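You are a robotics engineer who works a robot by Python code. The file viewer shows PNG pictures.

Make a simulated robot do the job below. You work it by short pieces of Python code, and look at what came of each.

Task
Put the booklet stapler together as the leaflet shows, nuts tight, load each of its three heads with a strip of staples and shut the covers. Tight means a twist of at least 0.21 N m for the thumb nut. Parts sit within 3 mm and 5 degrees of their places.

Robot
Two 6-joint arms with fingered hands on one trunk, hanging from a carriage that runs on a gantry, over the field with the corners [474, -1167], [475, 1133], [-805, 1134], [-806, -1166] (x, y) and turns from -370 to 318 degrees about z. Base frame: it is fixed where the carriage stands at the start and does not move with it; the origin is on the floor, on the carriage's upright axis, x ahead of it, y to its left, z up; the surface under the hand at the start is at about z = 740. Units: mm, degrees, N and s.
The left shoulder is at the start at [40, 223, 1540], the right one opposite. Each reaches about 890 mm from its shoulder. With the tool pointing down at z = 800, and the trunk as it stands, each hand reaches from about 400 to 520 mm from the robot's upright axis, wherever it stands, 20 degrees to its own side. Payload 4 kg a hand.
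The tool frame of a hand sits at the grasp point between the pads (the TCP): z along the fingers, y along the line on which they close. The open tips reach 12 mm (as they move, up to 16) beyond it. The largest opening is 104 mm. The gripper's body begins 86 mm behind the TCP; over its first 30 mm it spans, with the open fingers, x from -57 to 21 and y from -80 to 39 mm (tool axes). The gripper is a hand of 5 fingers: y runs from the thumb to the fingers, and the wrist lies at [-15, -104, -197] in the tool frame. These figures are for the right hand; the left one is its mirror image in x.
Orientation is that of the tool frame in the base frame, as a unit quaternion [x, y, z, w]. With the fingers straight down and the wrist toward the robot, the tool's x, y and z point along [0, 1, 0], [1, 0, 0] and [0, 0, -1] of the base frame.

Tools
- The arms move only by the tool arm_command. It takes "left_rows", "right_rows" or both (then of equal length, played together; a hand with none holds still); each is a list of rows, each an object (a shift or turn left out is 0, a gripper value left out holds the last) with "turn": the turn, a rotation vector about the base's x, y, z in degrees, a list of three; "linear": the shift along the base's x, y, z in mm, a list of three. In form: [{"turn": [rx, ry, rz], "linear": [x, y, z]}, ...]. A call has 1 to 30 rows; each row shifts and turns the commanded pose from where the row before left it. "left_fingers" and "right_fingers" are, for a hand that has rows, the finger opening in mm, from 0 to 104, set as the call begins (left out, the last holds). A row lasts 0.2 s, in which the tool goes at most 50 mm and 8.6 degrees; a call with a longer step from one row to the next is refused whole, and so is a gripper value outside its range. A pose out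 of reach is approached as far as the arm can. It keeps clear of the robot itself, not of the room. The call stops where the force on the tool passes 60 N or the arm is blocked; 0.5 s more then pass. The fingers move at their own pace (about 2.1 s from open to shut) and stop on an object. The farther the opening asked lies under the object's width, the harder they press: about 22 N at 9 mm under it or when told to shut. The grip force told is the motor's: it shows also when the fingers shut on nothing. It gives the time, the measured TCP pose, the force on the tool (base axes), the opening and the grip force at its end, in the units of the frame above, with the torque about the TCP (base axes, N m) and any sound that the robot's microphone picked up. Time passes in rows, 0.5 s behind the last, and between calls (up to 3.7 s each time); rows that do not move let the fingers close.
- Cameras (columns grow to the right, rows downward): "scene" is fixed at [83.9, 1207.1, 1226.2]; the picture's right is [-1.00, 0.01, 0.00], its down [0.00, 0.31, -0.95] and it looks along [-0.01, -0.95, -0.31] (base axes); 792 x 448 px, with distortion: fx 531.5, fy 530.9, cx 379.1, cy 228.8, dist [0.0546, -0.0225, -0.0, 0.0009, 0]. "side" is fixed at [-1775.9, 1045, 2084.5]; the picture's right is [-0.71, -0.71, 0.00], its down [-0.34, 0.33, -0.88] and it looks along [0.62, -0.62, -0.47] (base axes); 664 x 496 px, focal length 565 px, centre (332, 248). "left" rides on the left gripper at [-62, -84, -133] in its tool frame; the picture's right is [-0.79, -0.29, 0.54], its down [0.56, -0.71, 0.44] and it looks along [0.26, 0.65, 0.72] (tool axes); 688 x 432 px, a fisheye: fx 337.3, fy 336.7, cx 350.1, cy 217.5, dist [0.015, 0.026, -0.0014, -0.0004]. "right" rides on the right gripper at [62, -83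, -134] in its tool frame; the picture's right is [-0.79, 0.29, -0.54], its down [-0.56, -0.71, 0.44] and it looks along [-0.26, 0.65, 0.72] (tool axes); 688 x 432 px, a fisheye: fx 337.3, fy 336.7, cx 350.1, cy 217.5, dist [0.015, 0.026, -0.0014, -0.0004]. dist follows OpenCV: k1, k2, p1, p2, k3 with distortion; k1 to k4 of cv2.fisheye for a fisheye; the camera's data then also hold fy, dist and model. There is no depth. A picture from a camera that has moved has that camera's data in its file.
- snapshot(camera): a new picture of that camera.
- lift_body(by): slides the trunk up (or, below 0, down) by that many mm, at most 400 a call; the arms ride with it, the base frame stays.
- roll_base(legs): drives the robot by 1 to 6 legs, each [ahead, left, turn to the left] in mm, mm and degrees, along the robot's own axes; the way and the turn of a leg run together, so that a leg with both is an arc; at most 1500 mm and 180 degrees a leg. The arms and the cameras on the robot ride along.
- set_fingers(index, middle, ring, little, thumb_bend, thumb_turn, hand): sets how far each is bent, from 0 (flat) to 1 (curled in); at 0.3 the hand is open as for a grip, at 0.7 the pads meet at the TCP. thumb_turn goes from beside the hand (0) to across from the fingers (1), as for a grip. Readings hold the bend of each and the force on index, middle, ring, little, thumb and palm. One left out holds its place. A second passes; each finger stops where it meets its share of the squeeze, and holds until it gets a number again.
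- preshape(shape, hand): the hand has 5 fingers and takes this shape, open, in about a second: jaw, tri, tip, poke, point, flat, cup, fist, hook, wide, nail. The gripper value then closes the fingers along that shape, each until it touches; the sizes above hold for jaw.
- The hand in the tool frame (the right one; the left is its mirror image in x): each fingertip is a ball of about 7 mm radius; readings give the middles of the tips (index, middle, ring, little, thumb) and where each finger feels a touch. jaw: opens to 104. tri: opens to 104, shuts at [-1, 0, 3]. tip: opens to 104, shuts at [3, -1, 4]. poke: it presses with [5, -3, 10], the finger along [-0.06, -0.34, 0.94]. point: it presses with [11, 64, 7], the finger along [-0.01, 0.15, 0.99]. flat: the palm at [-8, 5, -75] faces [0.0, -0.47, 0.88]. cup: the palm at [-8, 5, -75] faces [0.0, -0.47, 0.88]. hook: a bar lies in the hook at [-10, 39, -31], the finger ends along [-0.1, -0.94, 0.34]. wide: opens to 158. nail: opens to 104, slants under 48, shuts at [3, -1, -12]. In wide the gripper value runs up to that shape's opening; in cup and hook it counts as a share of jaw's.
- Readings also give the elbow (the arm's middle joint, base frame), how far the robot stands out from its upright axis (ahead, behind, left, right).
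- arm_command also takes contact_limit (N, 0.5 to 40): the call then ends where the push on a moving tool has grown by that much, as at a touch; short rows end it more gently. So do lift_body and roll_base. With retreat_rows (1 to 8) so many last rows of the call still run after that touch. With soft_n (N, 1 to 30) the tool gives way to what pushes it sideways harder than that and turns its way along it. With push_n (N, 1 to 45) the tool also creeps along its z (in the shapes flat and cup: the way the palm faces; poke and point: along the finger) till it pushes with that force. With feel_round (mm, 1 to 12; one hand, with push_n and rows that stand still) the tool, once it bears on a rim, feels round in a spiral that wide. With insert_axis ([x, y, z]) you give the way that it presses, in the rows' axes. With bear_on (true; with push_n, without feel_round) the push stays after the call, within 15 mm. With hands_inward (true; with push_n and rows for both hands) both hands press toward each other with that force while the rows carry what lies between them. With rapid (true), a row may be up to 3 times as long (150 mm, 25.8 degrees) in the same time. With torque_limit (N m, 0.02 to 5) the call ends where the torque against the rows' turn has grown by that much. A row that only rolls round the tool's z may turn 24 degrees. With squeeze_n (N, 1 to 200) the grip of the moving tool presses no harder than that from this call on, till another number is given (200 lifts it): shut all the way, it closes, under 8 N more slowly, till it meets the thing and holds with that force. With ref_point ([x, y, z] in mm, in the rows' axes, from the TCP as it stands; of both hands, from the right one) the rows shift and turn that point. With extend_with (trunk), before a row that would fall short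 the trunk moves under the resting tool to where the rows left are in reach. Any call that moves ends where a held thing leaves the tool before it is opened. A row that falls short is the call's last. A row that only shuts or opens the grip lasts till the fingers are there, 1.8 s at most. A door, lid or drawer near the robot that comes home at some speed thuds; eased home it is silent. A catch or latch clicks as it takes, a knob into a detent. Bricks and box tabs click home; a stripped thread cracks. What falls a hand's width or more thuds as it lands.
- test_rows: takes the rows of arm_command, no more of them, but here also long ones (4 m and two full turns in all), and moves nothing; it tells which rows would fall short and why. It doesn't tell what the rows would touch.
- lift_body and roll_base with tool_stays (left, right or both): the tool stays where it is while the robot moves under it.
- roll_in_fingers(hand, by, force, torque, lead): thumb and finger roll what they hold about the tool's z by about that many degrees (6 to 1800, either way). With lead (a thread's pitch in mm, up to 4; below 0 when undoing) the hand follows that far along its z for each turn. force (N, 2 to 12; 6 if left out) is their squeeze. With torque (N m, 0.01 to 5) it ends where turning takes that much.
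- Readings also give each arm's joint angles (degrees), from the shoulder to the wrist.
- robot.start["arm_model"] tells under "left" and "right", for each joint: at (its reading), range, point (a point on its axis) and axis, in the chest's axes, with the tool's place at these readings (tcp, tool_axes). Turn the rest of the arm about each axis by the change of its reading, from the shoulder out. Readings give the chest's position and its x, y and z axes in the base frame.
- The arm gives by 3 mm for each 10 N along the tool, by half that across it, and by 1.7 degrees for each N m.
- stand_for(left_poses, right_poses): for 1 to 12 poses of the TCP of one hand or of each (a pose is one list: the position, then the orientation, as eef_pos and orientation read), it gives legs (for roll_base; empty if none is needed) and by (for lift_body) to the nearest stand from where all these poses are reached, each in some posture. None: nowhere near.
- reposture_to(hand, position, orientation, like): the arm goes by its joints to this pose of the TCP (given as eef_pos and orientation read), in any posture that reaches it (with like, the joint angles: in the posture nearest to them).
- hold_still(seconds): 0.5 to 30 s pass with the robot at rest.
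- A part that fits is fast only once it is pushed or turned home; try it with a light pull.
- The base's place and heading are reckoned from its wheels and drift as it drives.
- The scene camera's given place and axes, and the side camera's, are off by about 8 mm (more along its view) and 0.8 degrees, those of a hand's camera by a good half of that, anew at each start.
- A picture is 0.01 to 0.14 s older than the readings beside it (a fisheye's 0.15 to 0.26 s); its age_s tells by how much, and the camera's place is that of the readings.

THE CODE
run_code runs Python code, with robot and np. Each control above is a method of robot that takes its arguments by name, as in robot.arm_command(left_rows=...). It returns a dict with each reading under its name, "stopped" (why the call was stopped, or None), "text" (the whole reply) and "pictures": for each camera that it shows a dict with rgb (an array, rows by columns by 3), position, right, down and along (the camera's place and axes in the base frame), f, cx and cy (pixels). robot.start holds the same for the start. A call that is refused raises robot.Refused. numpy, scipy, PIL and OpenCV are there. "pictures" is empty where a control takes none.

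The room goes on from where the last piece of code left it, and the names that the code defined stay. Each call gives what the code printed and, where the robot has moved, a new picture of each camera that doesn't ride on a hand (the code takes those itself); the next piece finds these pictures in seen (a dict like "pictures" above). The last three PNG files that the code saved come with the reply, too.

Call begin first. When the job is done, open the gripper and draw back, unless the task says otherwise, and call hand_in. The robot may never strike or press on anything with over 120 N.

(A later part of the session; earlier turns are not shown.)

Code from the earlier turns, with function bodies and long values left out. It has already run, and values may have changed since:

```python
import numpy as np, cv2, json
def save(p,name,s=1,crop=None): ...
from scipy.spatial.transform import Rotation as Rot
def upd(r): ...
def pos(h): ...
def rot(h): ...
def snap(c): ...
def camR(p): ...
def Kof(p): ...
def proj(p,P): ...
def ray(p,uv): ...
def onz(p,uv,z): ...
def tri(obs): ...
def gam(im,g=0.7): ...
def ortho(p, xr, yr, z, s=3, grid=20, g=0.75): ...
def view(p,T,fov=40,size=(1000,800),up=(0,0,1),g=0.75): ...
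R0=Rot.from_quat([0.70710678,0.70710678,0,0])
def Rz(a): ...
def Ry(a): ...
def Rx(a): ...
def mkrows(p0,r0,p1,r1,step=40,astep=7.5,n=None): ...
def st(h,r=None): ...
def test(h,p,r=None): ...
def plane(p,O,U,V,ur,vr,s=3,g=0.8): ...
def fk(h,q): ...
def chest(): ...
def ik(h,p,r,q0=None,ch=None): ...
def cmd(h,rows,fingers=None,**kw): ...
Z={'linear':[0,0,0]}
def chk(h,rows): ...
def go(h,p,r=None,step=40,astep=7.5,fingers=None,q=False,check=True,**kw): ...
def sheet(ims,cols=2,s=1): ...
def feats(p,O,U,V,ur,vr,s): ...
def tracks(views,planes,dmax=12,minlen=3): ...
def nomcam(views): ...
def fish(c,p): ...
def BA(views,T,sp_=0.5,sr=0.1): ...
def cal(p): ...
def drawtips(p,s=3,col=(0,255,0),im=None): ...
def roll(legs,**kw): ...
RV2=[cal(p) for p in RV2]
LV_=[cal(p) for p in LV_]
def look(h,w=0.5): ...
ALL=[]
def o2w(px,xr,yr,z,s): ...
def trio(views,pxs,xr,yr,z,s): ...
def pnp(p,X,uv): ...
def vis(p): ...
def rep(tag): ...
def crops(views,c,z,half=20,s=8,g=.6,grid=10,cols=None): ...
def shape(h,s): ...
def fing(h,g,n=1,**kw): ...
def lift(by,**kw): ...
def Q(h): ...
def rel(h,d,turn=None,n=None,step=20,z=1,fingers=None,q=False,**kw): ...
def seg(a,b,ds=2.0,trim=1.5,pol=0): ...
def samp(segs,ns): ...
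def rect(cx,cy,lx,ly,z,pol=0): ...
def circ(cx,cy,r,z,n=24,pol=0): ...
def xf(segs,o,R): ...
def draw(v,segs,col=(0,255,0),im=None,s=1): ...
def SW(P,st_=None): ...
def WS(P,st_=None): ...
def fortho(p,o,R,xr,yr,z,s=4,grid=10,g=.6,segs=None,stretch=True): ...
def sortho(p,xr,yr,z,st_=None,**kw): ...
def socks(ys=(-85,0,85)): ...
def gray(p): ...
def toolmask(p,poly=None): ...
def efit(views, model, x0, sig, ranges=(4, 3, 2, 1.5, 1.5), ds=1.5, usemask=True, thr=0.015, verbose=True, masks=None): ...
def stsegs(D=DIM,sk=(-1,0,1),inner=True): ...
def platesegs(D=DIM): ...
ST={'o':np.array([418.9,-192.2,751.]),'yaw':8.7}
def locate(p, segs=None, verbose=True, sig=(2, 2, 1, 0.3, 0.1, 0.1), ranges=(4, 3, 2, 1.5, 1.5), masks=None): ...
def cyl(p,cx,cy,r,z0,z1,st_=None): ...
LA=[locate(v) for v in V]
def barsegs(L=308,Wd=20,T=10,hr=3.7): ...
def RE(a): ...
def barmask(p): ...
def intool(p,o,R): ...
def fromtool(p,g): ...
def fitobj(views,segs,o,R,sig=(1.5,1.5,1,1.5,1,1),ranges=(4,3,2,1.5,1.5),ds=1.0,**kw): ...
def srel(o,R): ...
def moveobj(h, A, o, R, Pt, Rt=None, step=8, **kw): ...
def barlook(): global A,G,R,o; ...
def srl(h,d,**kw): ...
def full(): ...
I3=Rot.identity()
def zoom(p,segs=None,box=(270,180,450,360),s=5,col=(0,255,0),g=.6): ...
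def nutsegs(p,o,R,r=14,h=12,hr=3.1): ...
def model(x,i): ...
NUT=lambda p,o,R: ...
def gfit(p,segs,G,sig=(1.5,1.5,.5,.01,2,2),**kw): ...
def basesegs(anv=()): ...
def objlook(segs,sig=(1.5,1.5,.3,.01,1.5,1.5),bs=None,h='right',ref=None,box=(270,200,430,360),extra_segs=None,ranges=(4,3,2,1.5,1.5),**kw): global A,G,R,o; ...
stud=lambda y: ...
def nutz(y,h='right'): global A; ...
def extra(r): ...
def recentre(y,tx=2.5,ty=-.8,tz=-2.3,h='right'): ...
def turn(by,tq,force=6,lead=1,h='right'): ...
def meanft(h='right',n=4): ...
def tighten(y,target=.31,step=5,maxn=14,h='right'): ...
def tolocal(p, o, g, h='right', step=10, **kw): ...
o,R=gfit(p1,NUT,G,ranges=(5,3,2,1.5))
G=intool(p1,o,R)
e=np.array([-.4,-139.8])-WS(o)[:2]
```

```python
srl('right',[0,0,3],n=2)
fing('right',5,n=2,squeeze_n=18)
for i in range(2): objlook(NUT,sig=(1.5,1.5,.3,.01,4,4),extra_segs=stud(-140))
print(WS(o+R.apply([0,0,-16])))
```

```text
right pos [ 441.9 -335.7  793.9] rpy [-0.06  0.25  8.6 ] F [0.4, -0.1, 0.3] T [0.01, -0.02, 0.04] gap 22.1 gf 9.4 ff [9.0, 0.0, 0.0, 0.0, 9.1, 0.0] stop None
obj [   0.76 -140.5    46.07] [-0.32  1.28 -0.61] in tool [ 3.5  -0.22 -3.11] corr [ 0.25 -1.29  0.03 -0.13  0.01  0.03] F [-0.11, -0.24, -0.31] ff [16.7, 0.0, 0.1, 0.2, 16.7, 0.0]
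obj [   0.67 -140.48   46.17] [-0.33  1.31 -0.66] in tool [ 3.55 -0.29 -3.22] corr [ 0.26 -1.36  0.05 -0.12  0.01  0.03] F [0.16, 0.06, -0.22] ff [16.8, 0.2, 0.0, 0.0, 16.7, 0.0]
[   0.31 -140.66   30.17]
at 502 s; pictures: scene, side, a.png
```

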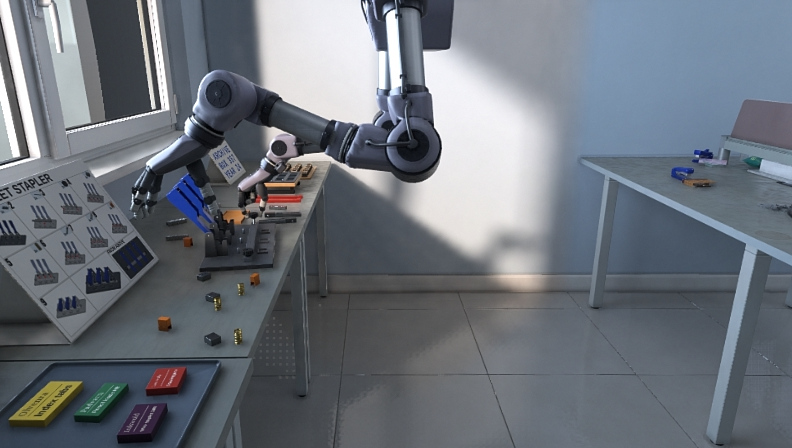

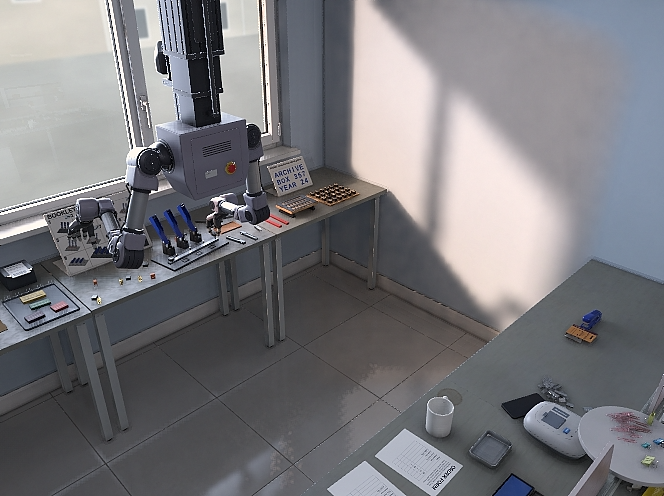

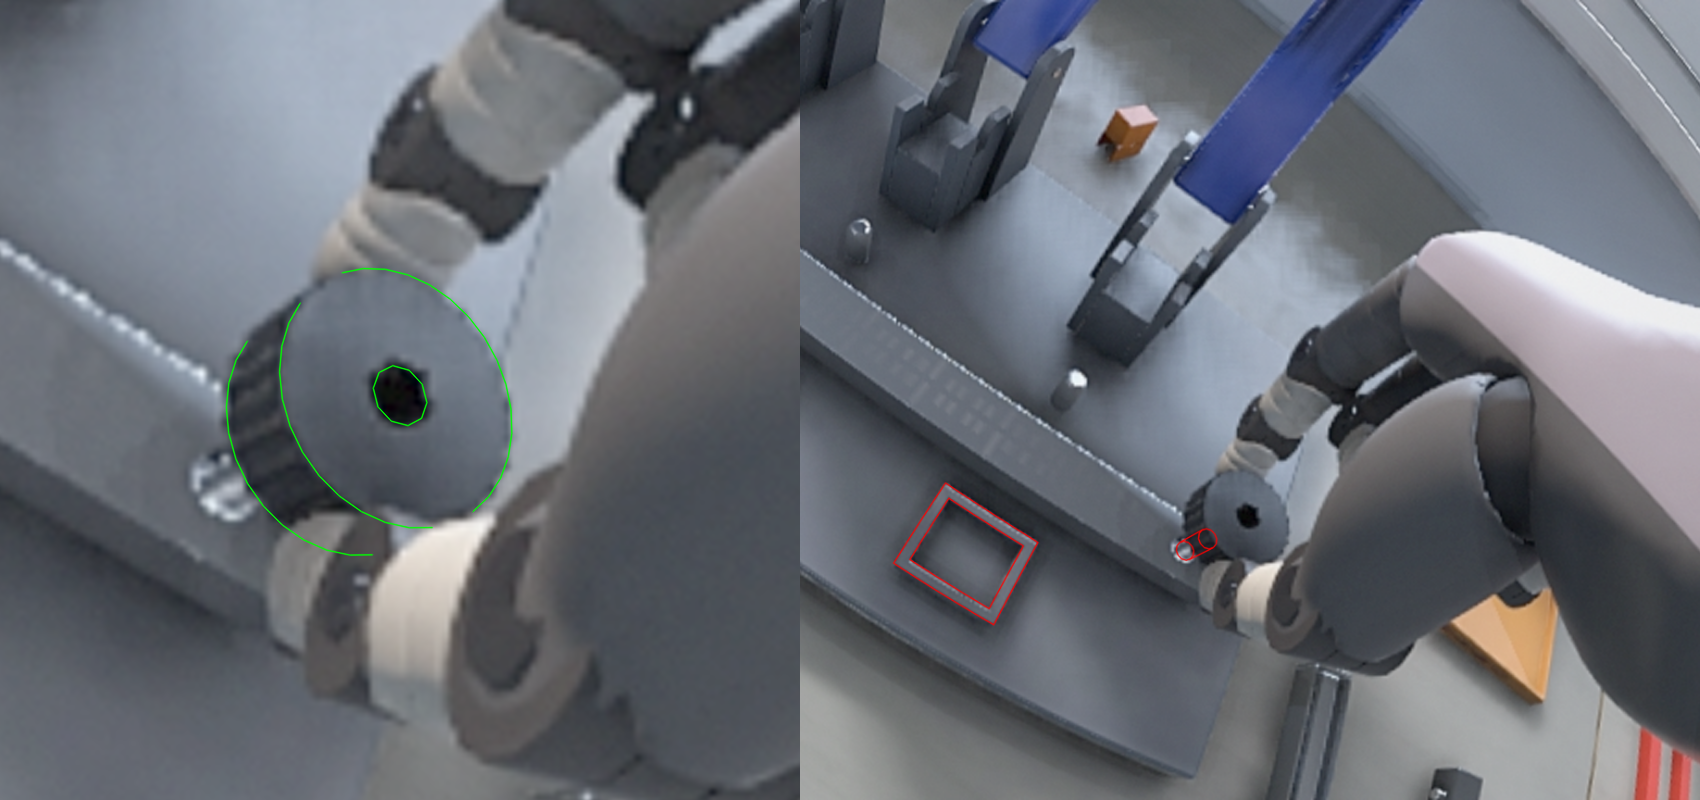

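```python
srl('right',[-1.2,0.7,-2],n=2)
G=(G[0]*[1,1,0]+[-.45,.6,-2.3],G[1])
objlook(NUT,sig=(1.5,1.5,.05,.01,2,2),extra_segs=stud(-140))
r=cmd('right',[Z]*3,push_n=4,feel_round=1.5);st('right')
objlook(NUT,sig=(1.5,1.5,.05,.01,2,2),extra_segs=stud(-140))
```

```text
right pos [ 441.4 -336.2  792.3] rpy [-0.24  0.1   8.6 ] F [0.8, -0.9, 0.1] T [-0.04, 0.0, 0.0] gap 20.1 gf 17.9 ff [17.5, 0.0, 0.0, 0.0, 17.4, 0.0] stop None
obj [  -0.   -140.11   42.68] [-0.33  1.1  -0.86] in tool [ 3.81  0.17 -2.31] corr [ 0.8  -1.61  0.81 -0.13  0.02  0.04] F [-0.25, -0.16, -0.06] ff [17.5, 0.0, 0.0, 0.0, 17.4, 0.0]
  >> the right tool went since the first touch: [-0.2, 0.4, 0.2]
right pos [ 440.6 -334.3  780.7] rpy [ 0.4  -0.11  8.6 ] F [-2.4, -2.0, 4.2] T [0.0, -0.03, 0.02] gap 18.6 gf 17.9 ff [16.4, 0.1, 0.0, 0.0, 18.6, 0.0] stop None
obj [  -0.12 -140.05   32.38] [-0.3  -0.03  0.11] in tool [ 3.24 -0.18 -2.32] corr [-0.13 -0.48 -0.34 -0.14  0.02  0.06] F [-1.7, -2.27, 3.54] ff [16.5, 0.0, 0.1, 0.0, 18.4, 0.0]
at 522 s; pictures: scene, side, a.png
```

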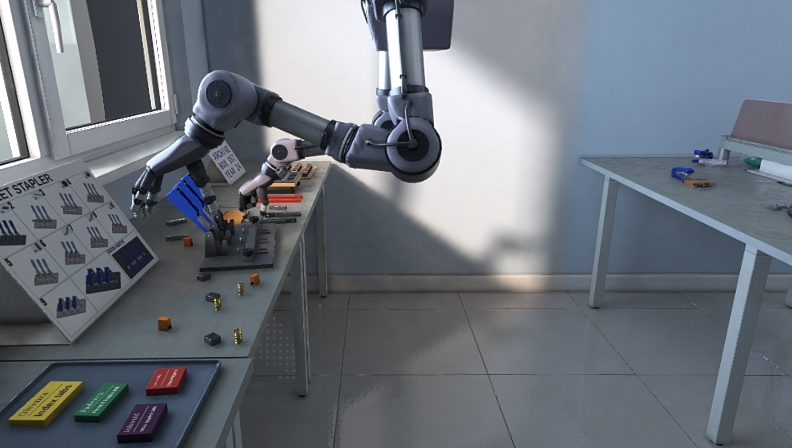

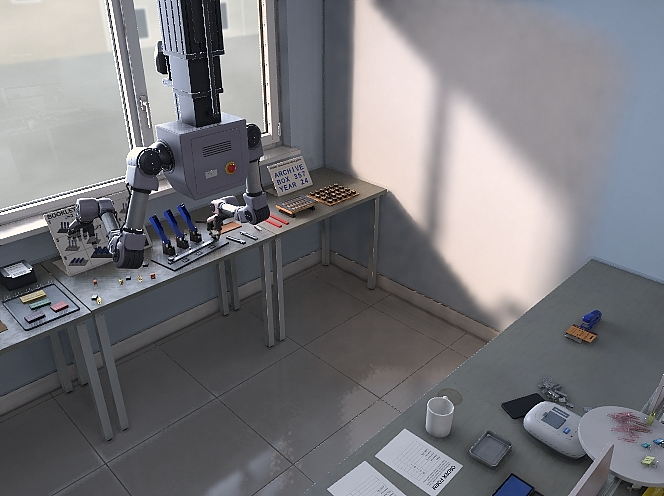

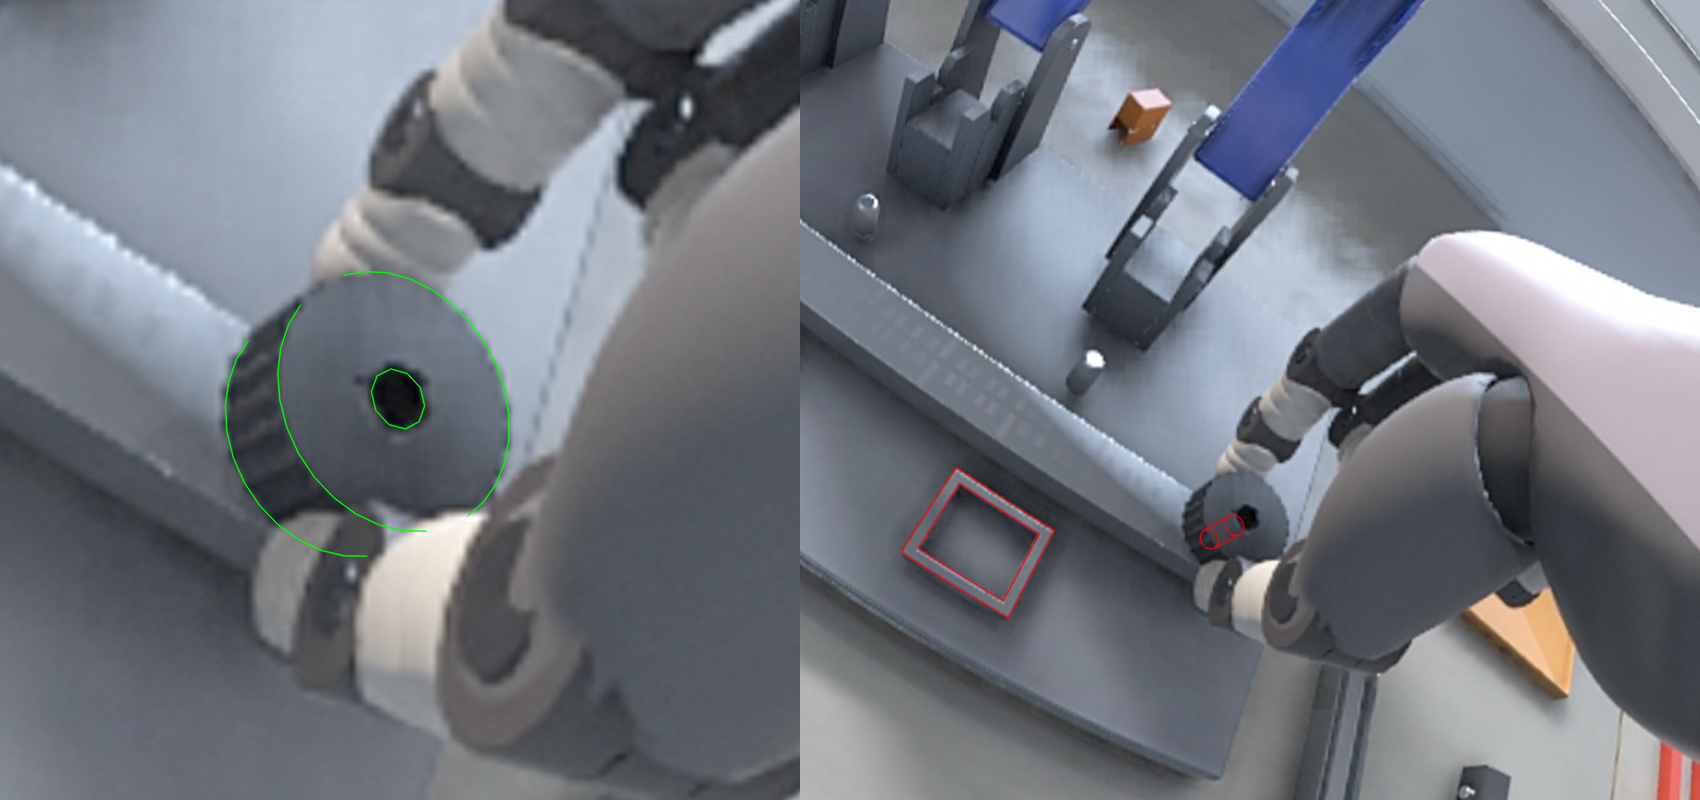

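```python
fing('right',35,n=2,squeeze_n=200);NZ=[32.5]
b=nutz(-140)
for i in range(6):
    fing('right',35,n=1);recentre(-140,tz=-2 if NZ[0]>30.5 else 0)
    r=turn(360,0.12)
    b=nutz(-140)
    if 'fingers rolled: 360' not in r['text']: break
save(b,'a.png')
```

```text
nut [  -0.27 -140.01   32.66] in tool [ 2.71 -0.49 -1.91] corr [-0.41 -0.86  0.26 -0.13  0.02  0.03]
  >> fingers rolled: 360.0
  >> strokes: 8
right pos [ 440.5 -329.5  778.3] rpy [0.85 0.42 8.92] F [0.2, 0.1, -0.2] T [0.04, 0.0, 0.01] gap 47.2 gf 0.0 ff [0.0, 0.1, 0.0, 0.0, 0.1, 0.0] stop None
nut [  -0.22 -140.04   31.54] in tool [-1.8  -0.47 -4.19] corr [ 0.49 -0.75 -0.07 -0.09  0.01  0.04]
  >> fingers rolled: 360.0
  >> strokes: 7
right pos [ 441.  -333.   782.3] rpy [1.98 0.34 8.44] F [-0.6, 0.4, 0.1] T [-0.01, 0.03, 0.01] gap 33.1 gf 0.0 ff [0.0, 0.0, 0.0, 0.1, 0.1, 0.0] stop None
nut [  -0.31 -140.04   30.54] in tool [ 1.52 -0.41 -0.66] corr [ 0.6  -0.91  1.47 -0.15  0.03  0.08]
  >> fingers rolled: 360.0
  >> strokes: 8
right pos [ 438.6 -335.7  780.2] rpy [3.21 0.68 7.72] F [0.5, 1.1, 0.3] T [-0.01, -0.01, 0.01] gap 33.5 gf 0.0 ff [0.0, 0.1, 0.1, 0.0, 0.1, 0.1] stop None
nut [  -0.34 -140.08   29.49] in tool [4.04 0.31 0.3 ] corr [-1.4  -0.93 -0.37 -0.13  0.02  0.02]
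  >> fingers rolled: 303.0
  >> strokes: 6
  >> stopped: the twist at the wrist rose to the torque asked for
right pos [ 441.7 -333.4  780.7] rpy [  -1.6     1.31 -123.74] F [0.7, -0.2, -0.4] T [-0.01, 0.04, 0.0] gap 32.8 gf 0.0 ff [0.1, 0.0, 0.1, 0.0, 0.1, 0.0] stop the twist at the wrist rose to the torque asked for
nut [  -0.14 -140.02   29.2 ] in tool [-3.35  0.28  0.66] corr [-1.19 -1.22  0.02  0.09 -0.   -0.  ]
at 732 s; pictures: scene, side, a.png
```

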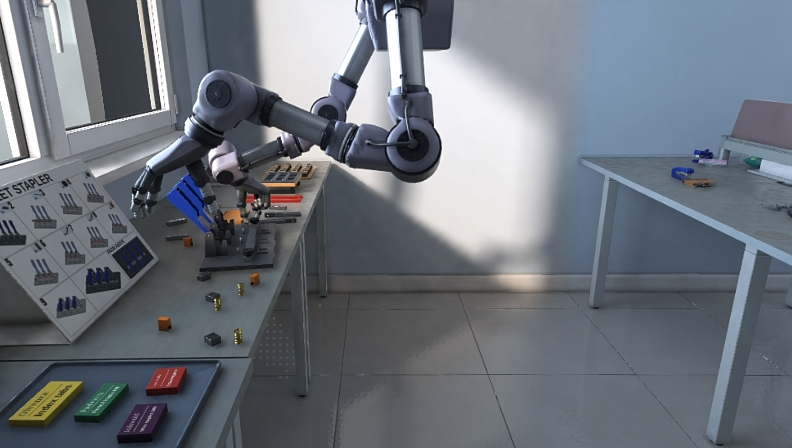

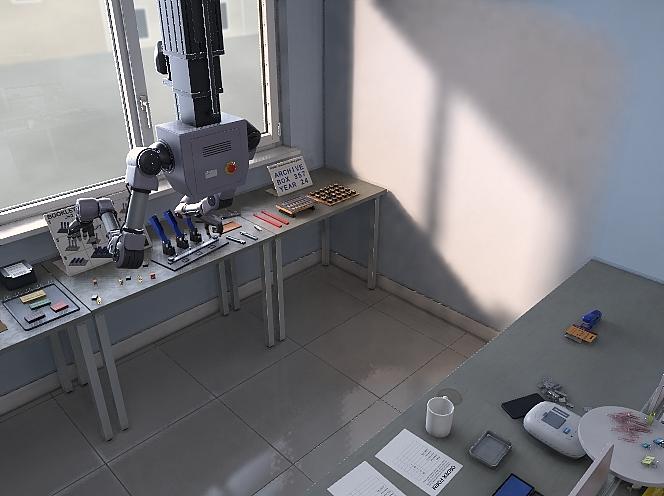

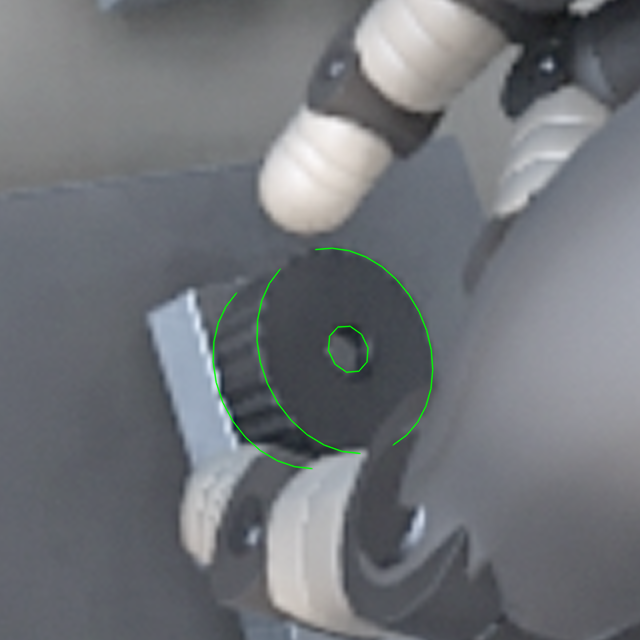

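```python
fing('right',42,n=1)
rel('right',[0,0,20],n=3)
go('right',SW([-4,-142,50]),Rz(-40)*R0)
go('right',SW([0,-143,48]),Rz(55)*R0)
NZ=[28.7]
a=nutz(-140);recentre(-140,tx=3.3,ty=-1,tz=6);a=nutz(-140);recentre(-140,tx=3.0,ty=-1,tz=-1);a=nutz(-140)
fing('right',5,n=3);st('right')
tighten(-140,.30,step=6,maxn=17)
save(a,'a.png')
```

```text
right pos [ 442.8 -333.1  800. ] rpy [  -1.74    1.39 -123.74] F [0.4, 0.1, -0.4] T [-0.01, -0.01, -0.02] gap 41.3 gf 0.1 ff [0.1, 0.0, 0.1, 0.1, 0.1, 0.1] stop None
right pos [ 436.9 -333.6  803.4] rpy [ -0.1   -0.21 -39.69] F [-0.5, -0.1, -0.2] T [0.02, -0.01, 0.02] gap 41.3 gf 0.0 ff [0.1, 0.0, 0.0, 0.0, 0.0, 0.0] stop None
right pos [ 438.1 -333.1  797.7] rpy [-0.4   0.12 54.98] F [-1.0, 0.1, 0.3] T [0.02, 0.0, -0.04] gap 41.3 gf 0.0 ff [0.0, 0.0, 0.1, 0.1, 0.0, 0.0] stop None
nut [  -0.3  -140.11   28.74] in tool [ 0.89  1.91 19.09] corr [-0.85 -0.53 -1.05 -0.1   0.03 -0.  ]
nut [  -0.26 -140.12   28.74] in tool [ 3.85 -1.48  7.16] corr [-1.41 -0.3  -0.32 -0.16  0.04  0.02]
nut [  -0.25 -140.14   28.74] in tool [ 3.65 -1.16 -1.56] corr [ 0.49 -0.07 -0.5  -0.16  0.03  0.01]
right pos [ 444.4 -332.1  777.9] rpy [-0.4   0.11 54.62] F [0.5, -2.1, -0.3] T [0.01, -0.04, -0.07] gap 21.1 gf 21.7 ff [18.8, 0.0, 0.0, 0.0, 20.6, 0.0] stop None
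0 yaw 49.1 F [ 0.04 -0.74 -0.03] T [0.04 0.   0.08] Tz 0.077 [21.0, 0.0, 0.0, 0.0, 21.7, 0.0] 20.7
1 yaw 43.3 F [ 0.22 -2.91  0.06] T [ 0.03 -0.    0.17] Tz 0.163 [21.2, 0.1, 0.0, 0.1, 23.5, 0.0] 20.4
2 yaw 37.2 F [ 0.21 -2.86 -0.13] T [0.01 0.01 0.2 ] Tz 0.191 [21.3, 0.1, 0.0, 0.0, 23.6, 0.0] 20.4
3 yaw 31.4 F [-0.16 -1.89 -0.02] T [0.   0.01 0.22] Tz 0.211 [21.5, 0.0, 0.0, 0.1, 23.3, 0.1] 20.5
4 yaw 25.3 F [ 0.18 -2.57  0.05] T [ 0.  -0.   0.2] Tz 0.196 [21.4, 0.0, 0.0, 0.0, 23.1, 0.0] 20.5
5 yaw 19.2 F [-0.71 -0.22 -0.07] T [ 0.02 -0.02  0.23] Tz 0.230 [22.5, 0.0, 0.0, 0.0, 22.9, 0.1] 20.5
6 yaw 13.6 F [-0.3  -1.01  0.02] T [ 0.02 -0.02  0.25] Tz 0.247 [22.5, 0.0, 0.0, 0.1, 23.5, 0.0] 20.5
7 yaw 7.5 F [-0.82 -2.39  0.06] T [-0.01 -0.01  0.26] Tz 0.255 [22.3, 0.1, 0.0, 0.1, 24.0, 0.0] 20.5
8 yaw 1.5 F [-1.16 -0.92  0.41] T [0.03 0.   0.29] Tz 0.290 [22.8, 0.0, 0.0, 0.0, 24.1, 0.0] 20.5
9 yaw -4.6 F [-1.86 -1.47  3.05] T [ 0.03 -0.04  0.28] Tz 0.274 [22.5, 0.0, 0.0, 0.0, 25.0, 0.1] 20.6
10 yaw -10.4 F [-2.64 -0.53  0.95] T [ 0.04 -0.05  0.33] Tz 0.325 [22.3, 0.1, 0.0, 0.0, 24.8, 0.1] 19.7
11 yaw -16.5 F [-0.15 -0.03  0.4 ] T [ 0.   -0.07  0.34] Tz 0.342 [23.7, 0.0, 0.1, 0.0, 23.8, 0.1] 19.7
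at 778 s; pictures: scene, side, a.png
```

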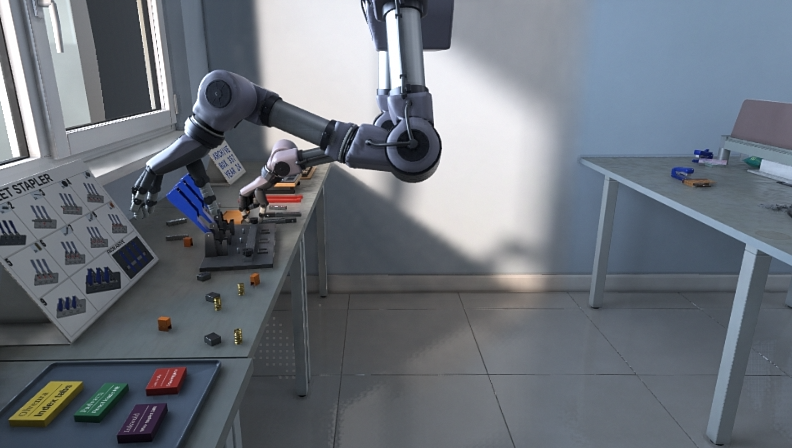

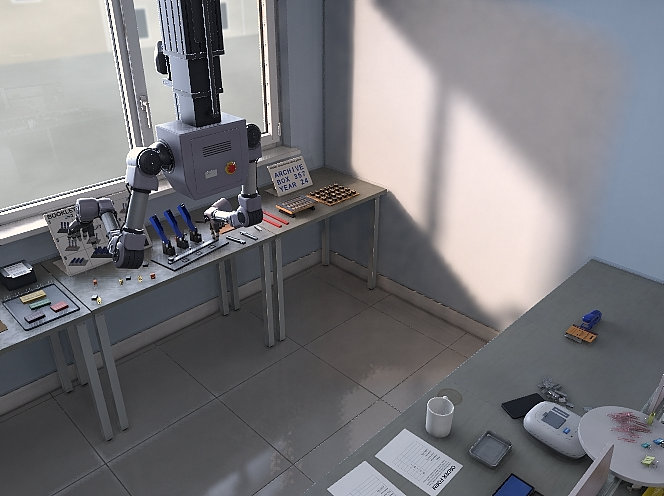

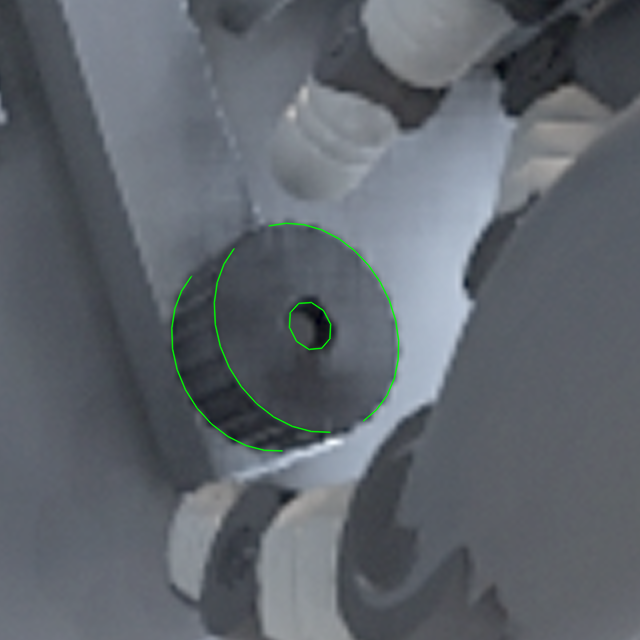

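```python
fing('right',46,n=2)
rel('right',[0,0,50],n=4)
MV=[]
for P,yw in [([20,-150,75],50),([30,-140,75],80),([25,-60,85],60),([10,-70,75],20),([20,0,85],90)]:
    try:
        go('right',SW(P),Rz(yw)*R0);MV.append(locate(look('right'),basesegs()))
    except RuntimeError as e: print(P,str(e)[:300])
save(gam(sheet(MV,2),.6),'a.png')
```

```text
right pos [ 438.  -336.5  826.7] rpy [ -0.21   0.3  -17.09] F [-0.1, -0.7, 0.0] T [0.0, 0.03, -0.01] gap 46.1 gf 0.0 ff [0.0, 0.1, 0.0, 0.0, 0.1, 0.1] stop None
right pos [ 462.3 -337.5  826.3] rpy [-0.03 -0.25 50.01] F [-0.2, 0.0, -0.3] T [0.0, 0.0, 0.02] gap 46.1 gf 0.0 ff [0.0, 0.0, 0.0, 0.1, 0.0, 0.0] stop None
efit n [378] of [378] med px 0.10 x [-0.46 -0.38 -0.22 -0.01  0.02  0.06] sd [0.16 0.12 0.38 0.04 0.1  0.08]
right pos [ 470.7 -326.2  826.3] rpy [ 0.21  0.25 80.02] F [0.7, 0.6, -0.7] T [-0.02, -0.04, -0.02] gap 46.1 gf 0.0 ff [0.1, 0.0, 0.0, 0.1, 0.1, 0.0] stop None
efit n [378] of [378] med px 0.19 x [-0.37  0.42  0.23 -0.02  0.02  0.05] sd [0.14 0.19 0.43 0.04 0.1  0.08]
right pos [ 451.8 -248.3  834.3] rpy [-0.28  0.16 60.2 ] F [-0.8, -0.3, 0.6] T [0.02, 0.02, -0.01] gap 46.1 gf 0.1 ff [0.0, 0.1, 0.1, 0.0, 0.0, 0.0] stop None
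efit n [375] of [378] med px 0.10 x [-0.24 -0.18  0.33 -0.12  0.02  0.01] sd [0.15 0.11 0.22 0.03 0.1  0.08]
right pos [ 440.6 -260.8  826. ] rpy [ 0.25  0.04 19.95] F [-0.4, 0.9, 0.4] T [-0.01, 0.0, 0.0] gap 46.1 gf 0.1 ff [0.0, 0.1, 0.0, 0.0, 0.1, 0.0] stop None
efit n [378] of [378] med px 0.10 x [ 0.66 -1.86 -1.22 -0.04 -0.01 -0.02] sd [0.13 0.11 0.17 0.03 0.1  0.07]
right pos [ 437.  -189.1  837.8] rpy [-0.46  0.   90.  ] F [0.4, 0.7, -0.1] T [0.01, -0.01, 0.0] gap 46.1 gf 0.0 ff [0.0, 0.1, 0.0, 0.0, 0.0, 0.0] stop None
efit n [335] of [378] med px 0.10 x [-1.25 -0.9  -0.48 -0.08 -0.01 -0.05] sd [0.15 0.12 0.21 0.03 0.1  0.08]
at 794 s; pictures: scene, side, a.png
```

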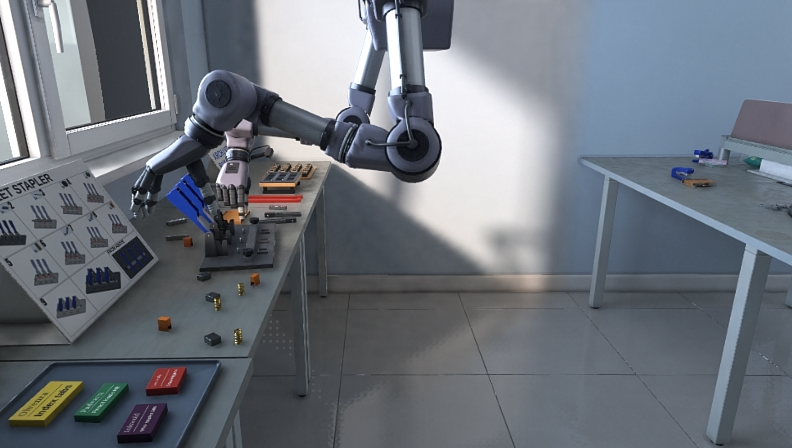

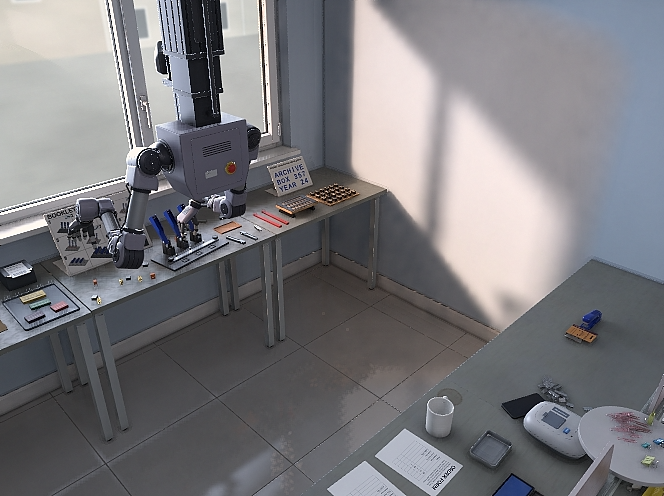

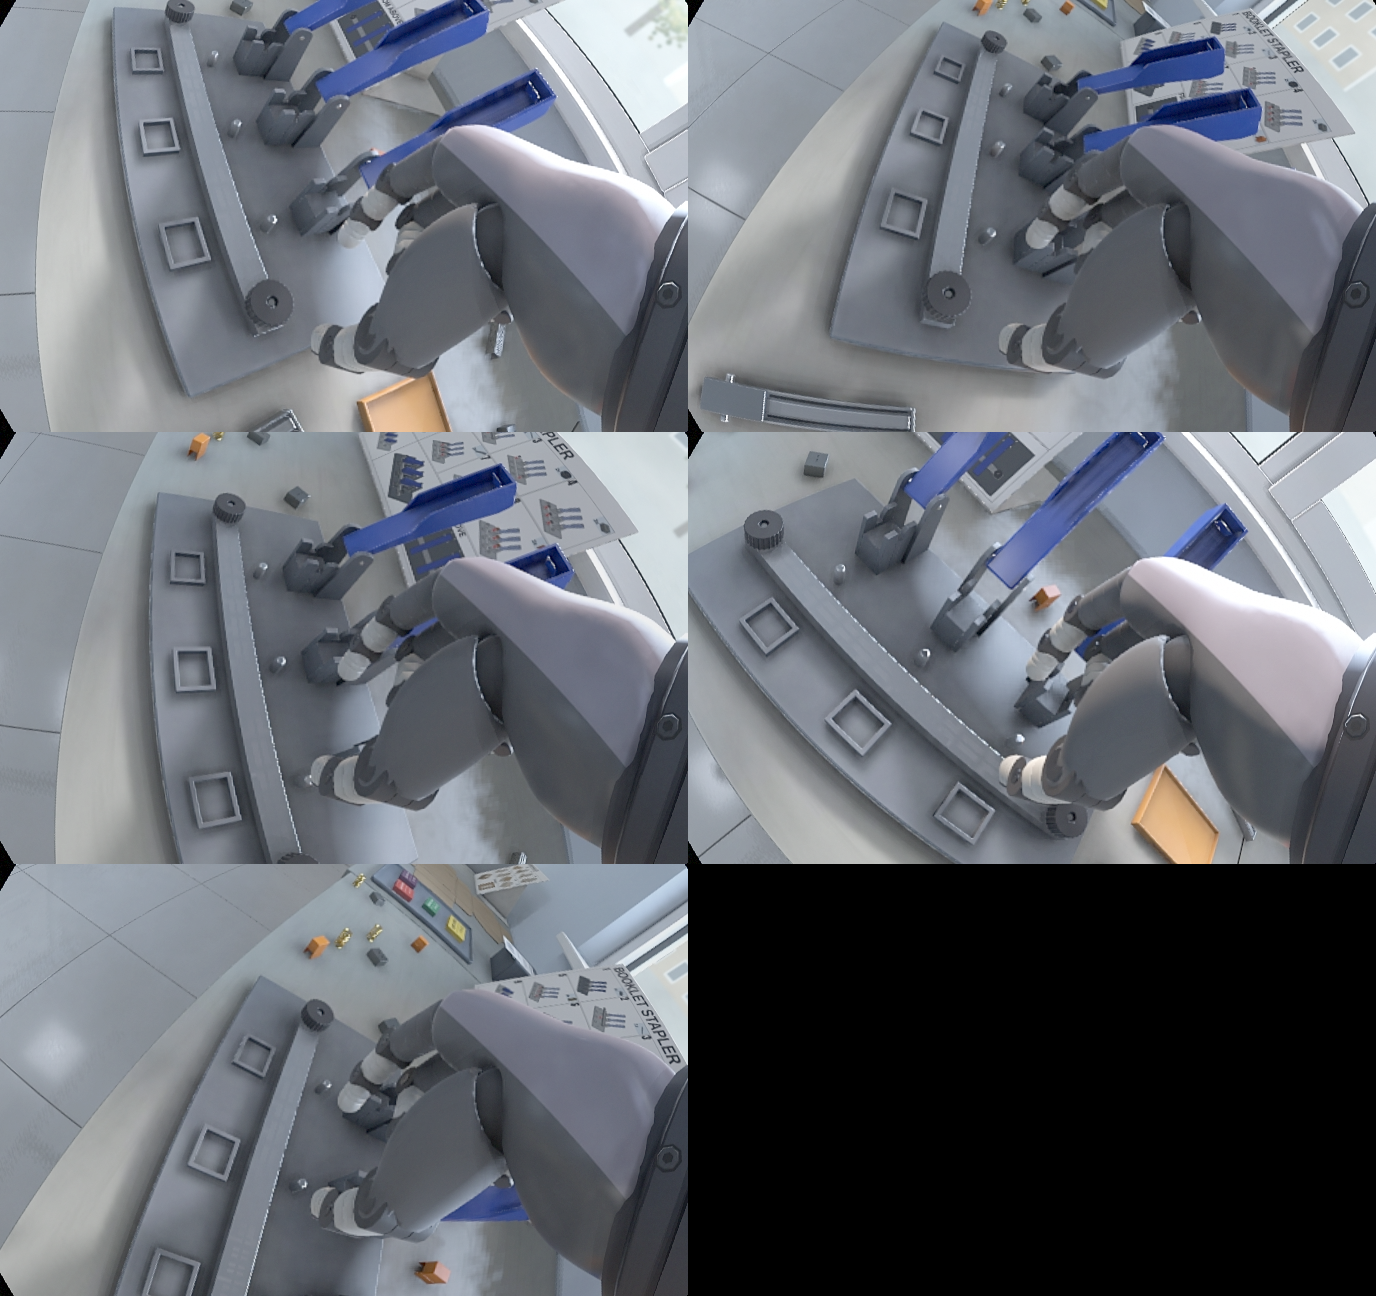

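```python
def side(p,y,xr=(45,115),zr=(-5,75),s=6):
    # plane Y'=y ; picture: right=+X', up=z
    R=Rz(ST['yaw'])*Rot.from_matrix(np.array([[0,0,1],[-1,0,0],[0,-1,0]]).T)
    return fortho(p,SW([0,y,0]),R,zr,(-xr[1],-xr[0])[::1] if False else xr,0,s=s)[:,::1]
def side(p,y,xr=(45,115),zr=(-5,75),s=6):
    R=Rz(ST['yaw'])*Rot.from_matrix(np.array([[0,0,1],[-1,0,0],[0,-1,0]]).T)
    return fortho(p,SW([0,y,0]),R,zr,(-xr[1],-xr[0]),0,s=s)
save(np.hstack([side(MV[0],-14),side(MV[2],85-14),side(MV[1],-14)]),'a.png')
A0=locate(ALL[-12],basesegs())
save(np.hstack([sortho(MV[3],(45,105),(-25,25),42,s=7),sortho(MV[0],(45,105),(-25,25),42,s=7),sortho(MV[2],(45,105),(60,110),42,s=7),sortho(LA[1],(45,105),(-110,-60),42,s=7)]),'b.png')
save(view(MV[0],SW([70,0,35]),24,(900,800),g=.5),'c.png')
```

```text
efit n [257] of [378] med px 0.10 x [ 0.49 -0.75 -0.07 -0.09  0.01  0.04] sd [0.1  0.06 0.23 0.05 0.1  0.09]
at 794 s; pictures: a.png, b.png, c.png
```

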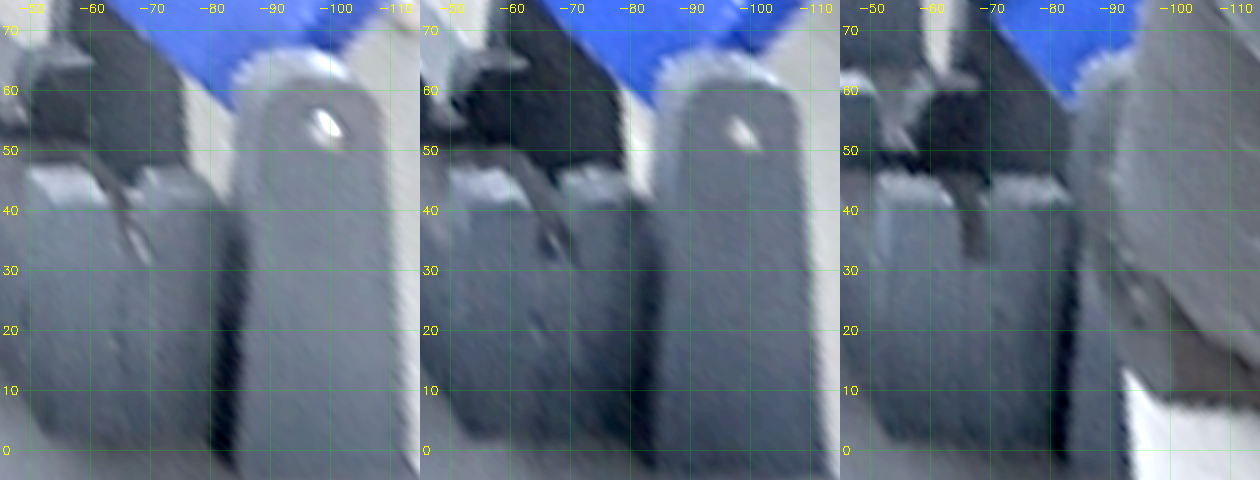

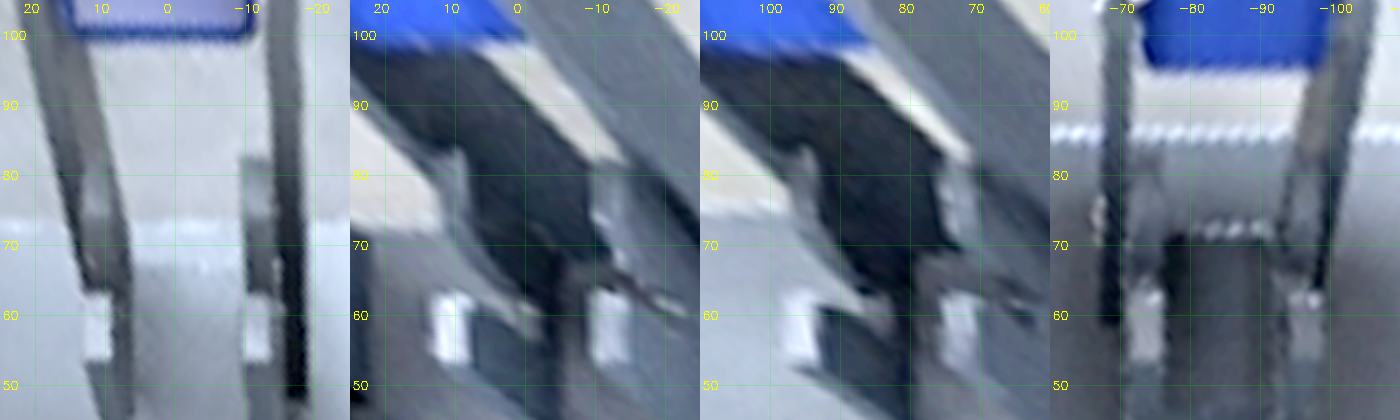

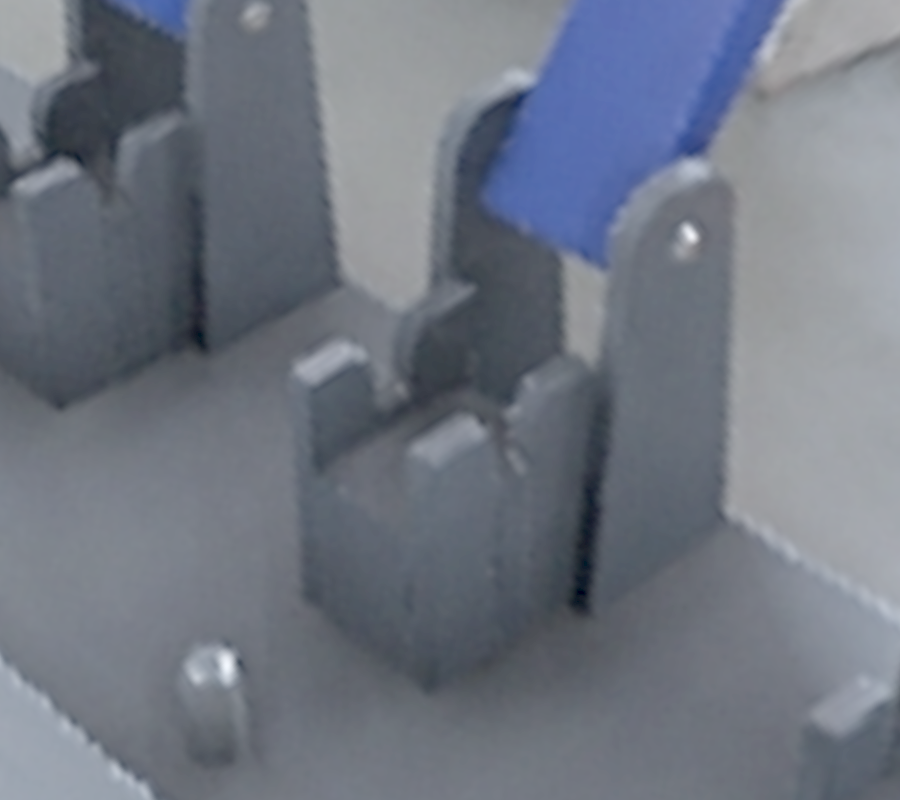

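```python
def extsegs(p,E,nuts=True):
    fx,bx,hy,bx0,bx1,bz,nz=E
    c=WS(p['position'])
    s=[((fx,-hy,0),(fx,hy,0),0),((fx,hy,0),(bx,hy,0),0),((fx,-hy,0),(bx,-hy,0),0)]
    s+=[((bx0,-122,bz),(bx0,122,bz),0),((bx1,-122,bz),(bx1,122,bz),0)]
    if nuts:
        for y in (-140,140):
            o=np.array([-.2,y,nz]);s+=xf(NUT(p,SW(o),Rz(ST['yaw'])),o,I3)
    return s
VV=MV+[locate(q,basesegs(),verbose=False) for q in ALL[-8:-5]]
x=efit(VV,lambda x,i: xf(extsegs(VV[i],x),ST['o'],Rz(ST['yaw'])),[-61.5,111,171,-10.2,9.8,13,28.7],[2,.01,2,1,1,1,1],ds=2.5)
EXT=x
save(np.vstack([draw(VV[i],xf(extsegs(VV[i],x),ST['o'],Rz(ST['yaw'])),(255,0,0),None,2) for i in (0,3)]),'a.png')
```

```text
efit n [497, 522, 413, 423, 351, 382, 349, 312] of [559, 559, 559, 559, 559, 559, 559, 559] med px 0.19 x [-60.07 111.   173.95  -9.94  10.67  12.38  28.2 ] sd [0.02 0.01 0.04 0.05 0.06 0.1  0.06]
at 794 s; pictures: a.png
```

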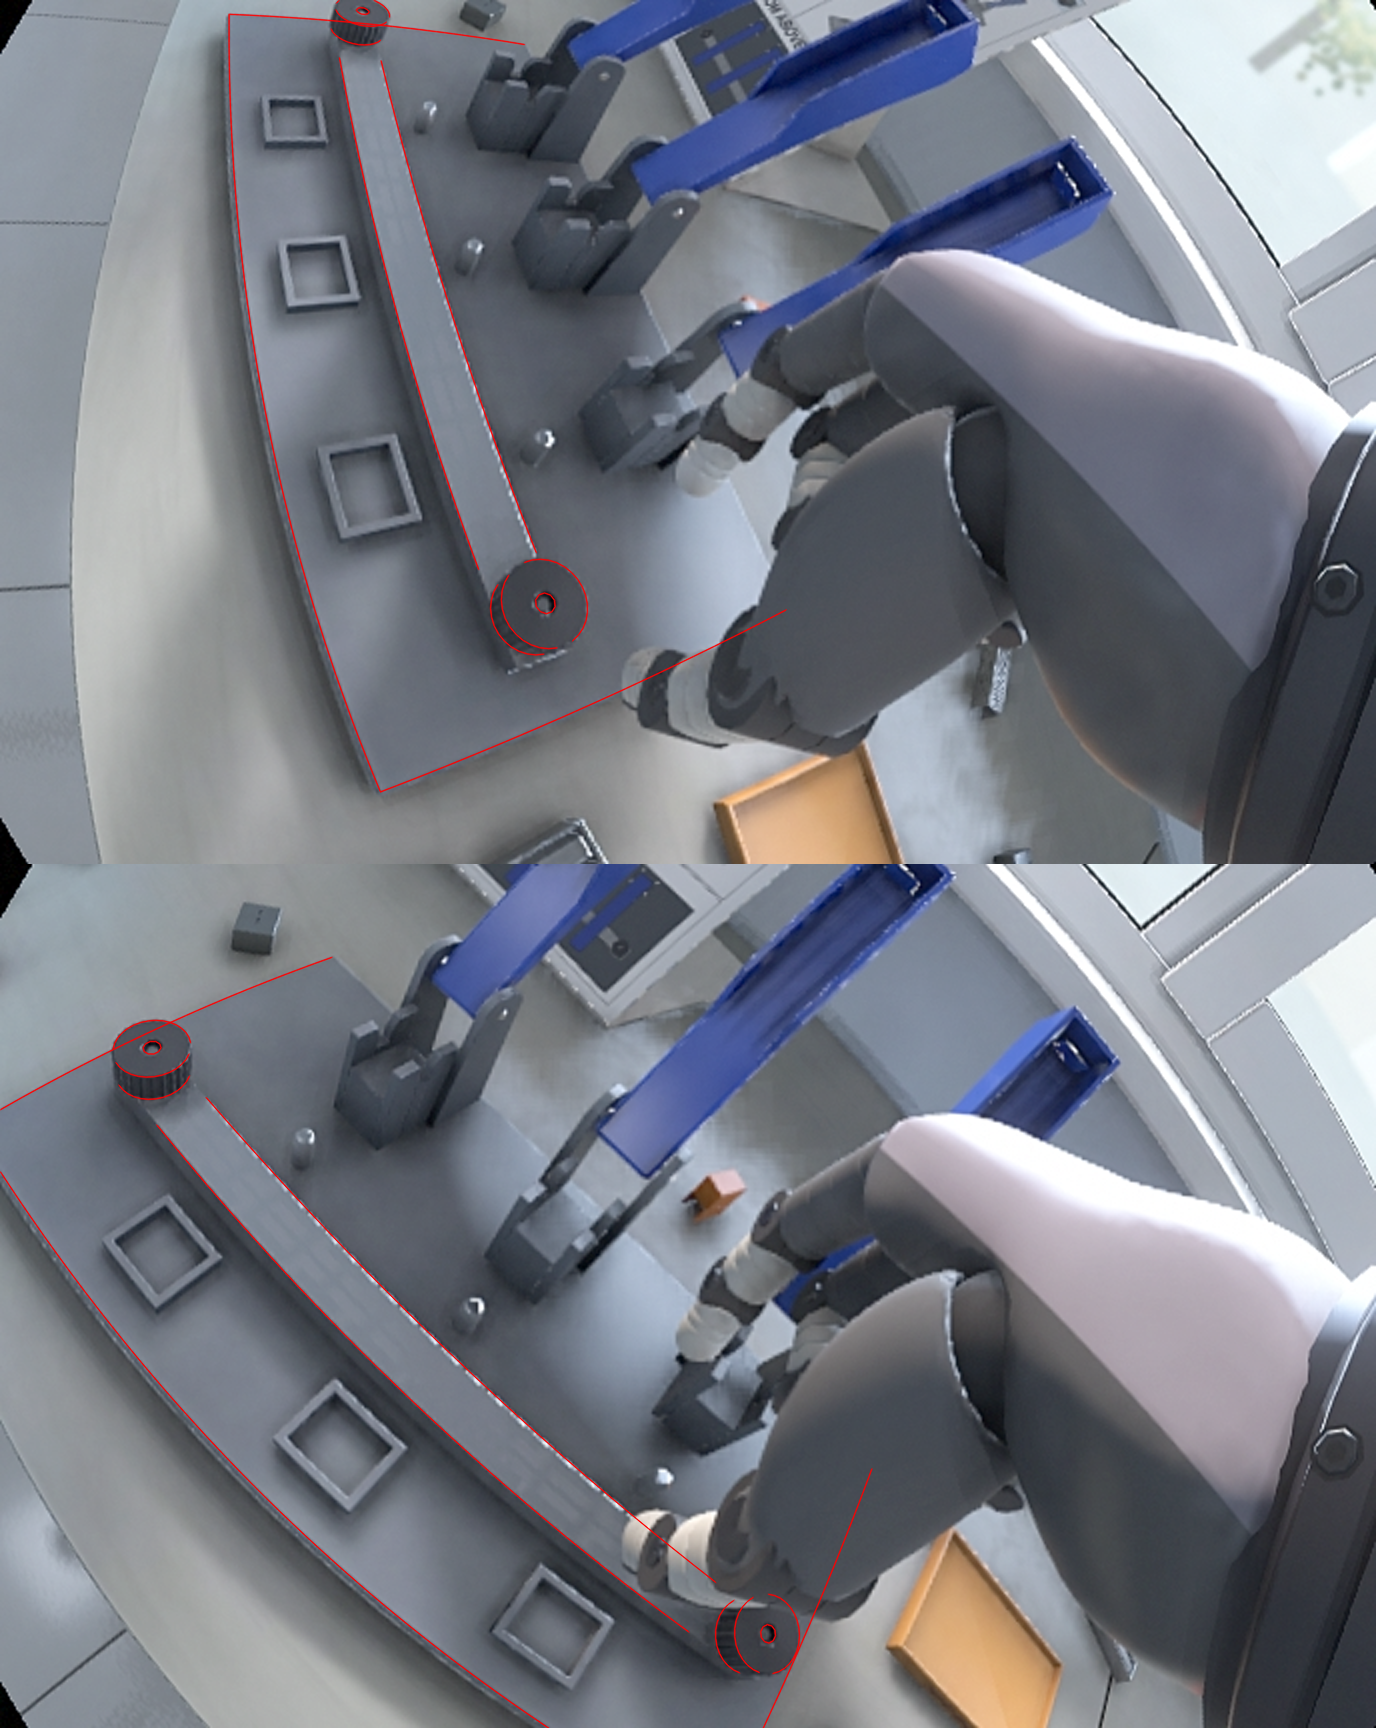

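```python
def boxsegs(p,o,R,lx,ly,h,pol=0,vert=True,bottom=True):
    # top face at z=0; only edges that can be seen
    c=R.inv().apply(p['position']-o);s=rect(0,0,lx,ly,0,pol)
    C=[(-lx/2,-ly/2),(lx/2,-ly/2),(lx/2,ly/2),(-lx/2,ly/2)];N=[(0,-1),(1,0),(0,1),(-1,0)];vis=[]
    for i in range(4):
        a,b=C[i],C[(i+1)%4];v=np.dot(N[i],c[:2]-a)/np.linalg.norm(c)>0.12;vis.append(v)
        if v and bottom: s.append(((*a,-h),(*b,-h),0))
    if vert:
        for i in range(4):
            if vis[i] or vis[i-1]: s.append(((*C[i],0),(*C[i],-h),0))
    return s
VV=[LV_[4],LV_[6],LV_[7],LV_[8],LV_[12],RV2[2],RV2[3],RV2[4],RV2[8],RV2[6]]
o0=np.array([426,151,752.]);Ra=Rz(-120)
def model(x,i): return xf(boxsegs(VV[i],o0,Rz(60),*x[:3]),x[3:6]+x[7+3*i:10+3*i],Rz(x[6]))
x=efit(VV,model,[20,24,13,426,151,752,60]+[0,0,0]*len(VV),[1,1,2,2,2,3,3]+[.8,.8,.7]*len(VV),ds=.8,usemask=False,verbose=False,ranges=(4,3,2,1.5));print(x[:7])
ims=[]
for i in range(len(VV)):
    uv=proj(VV[i],o0)[0].astype(int);ims.append(zoom(VV[i],model(x,i),box=(uv[0]-28,uv[1]-28,uv[0]+28,uv[1]+28),s=5))
save(sheet([cv2.resize(i,(280,280)) for i in ims],5),'a.png')
```

```text
[ 19.8   23.43  11.08 425.65 151.11 752.62  59.65]
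at 794 s; pictures: a.png
```

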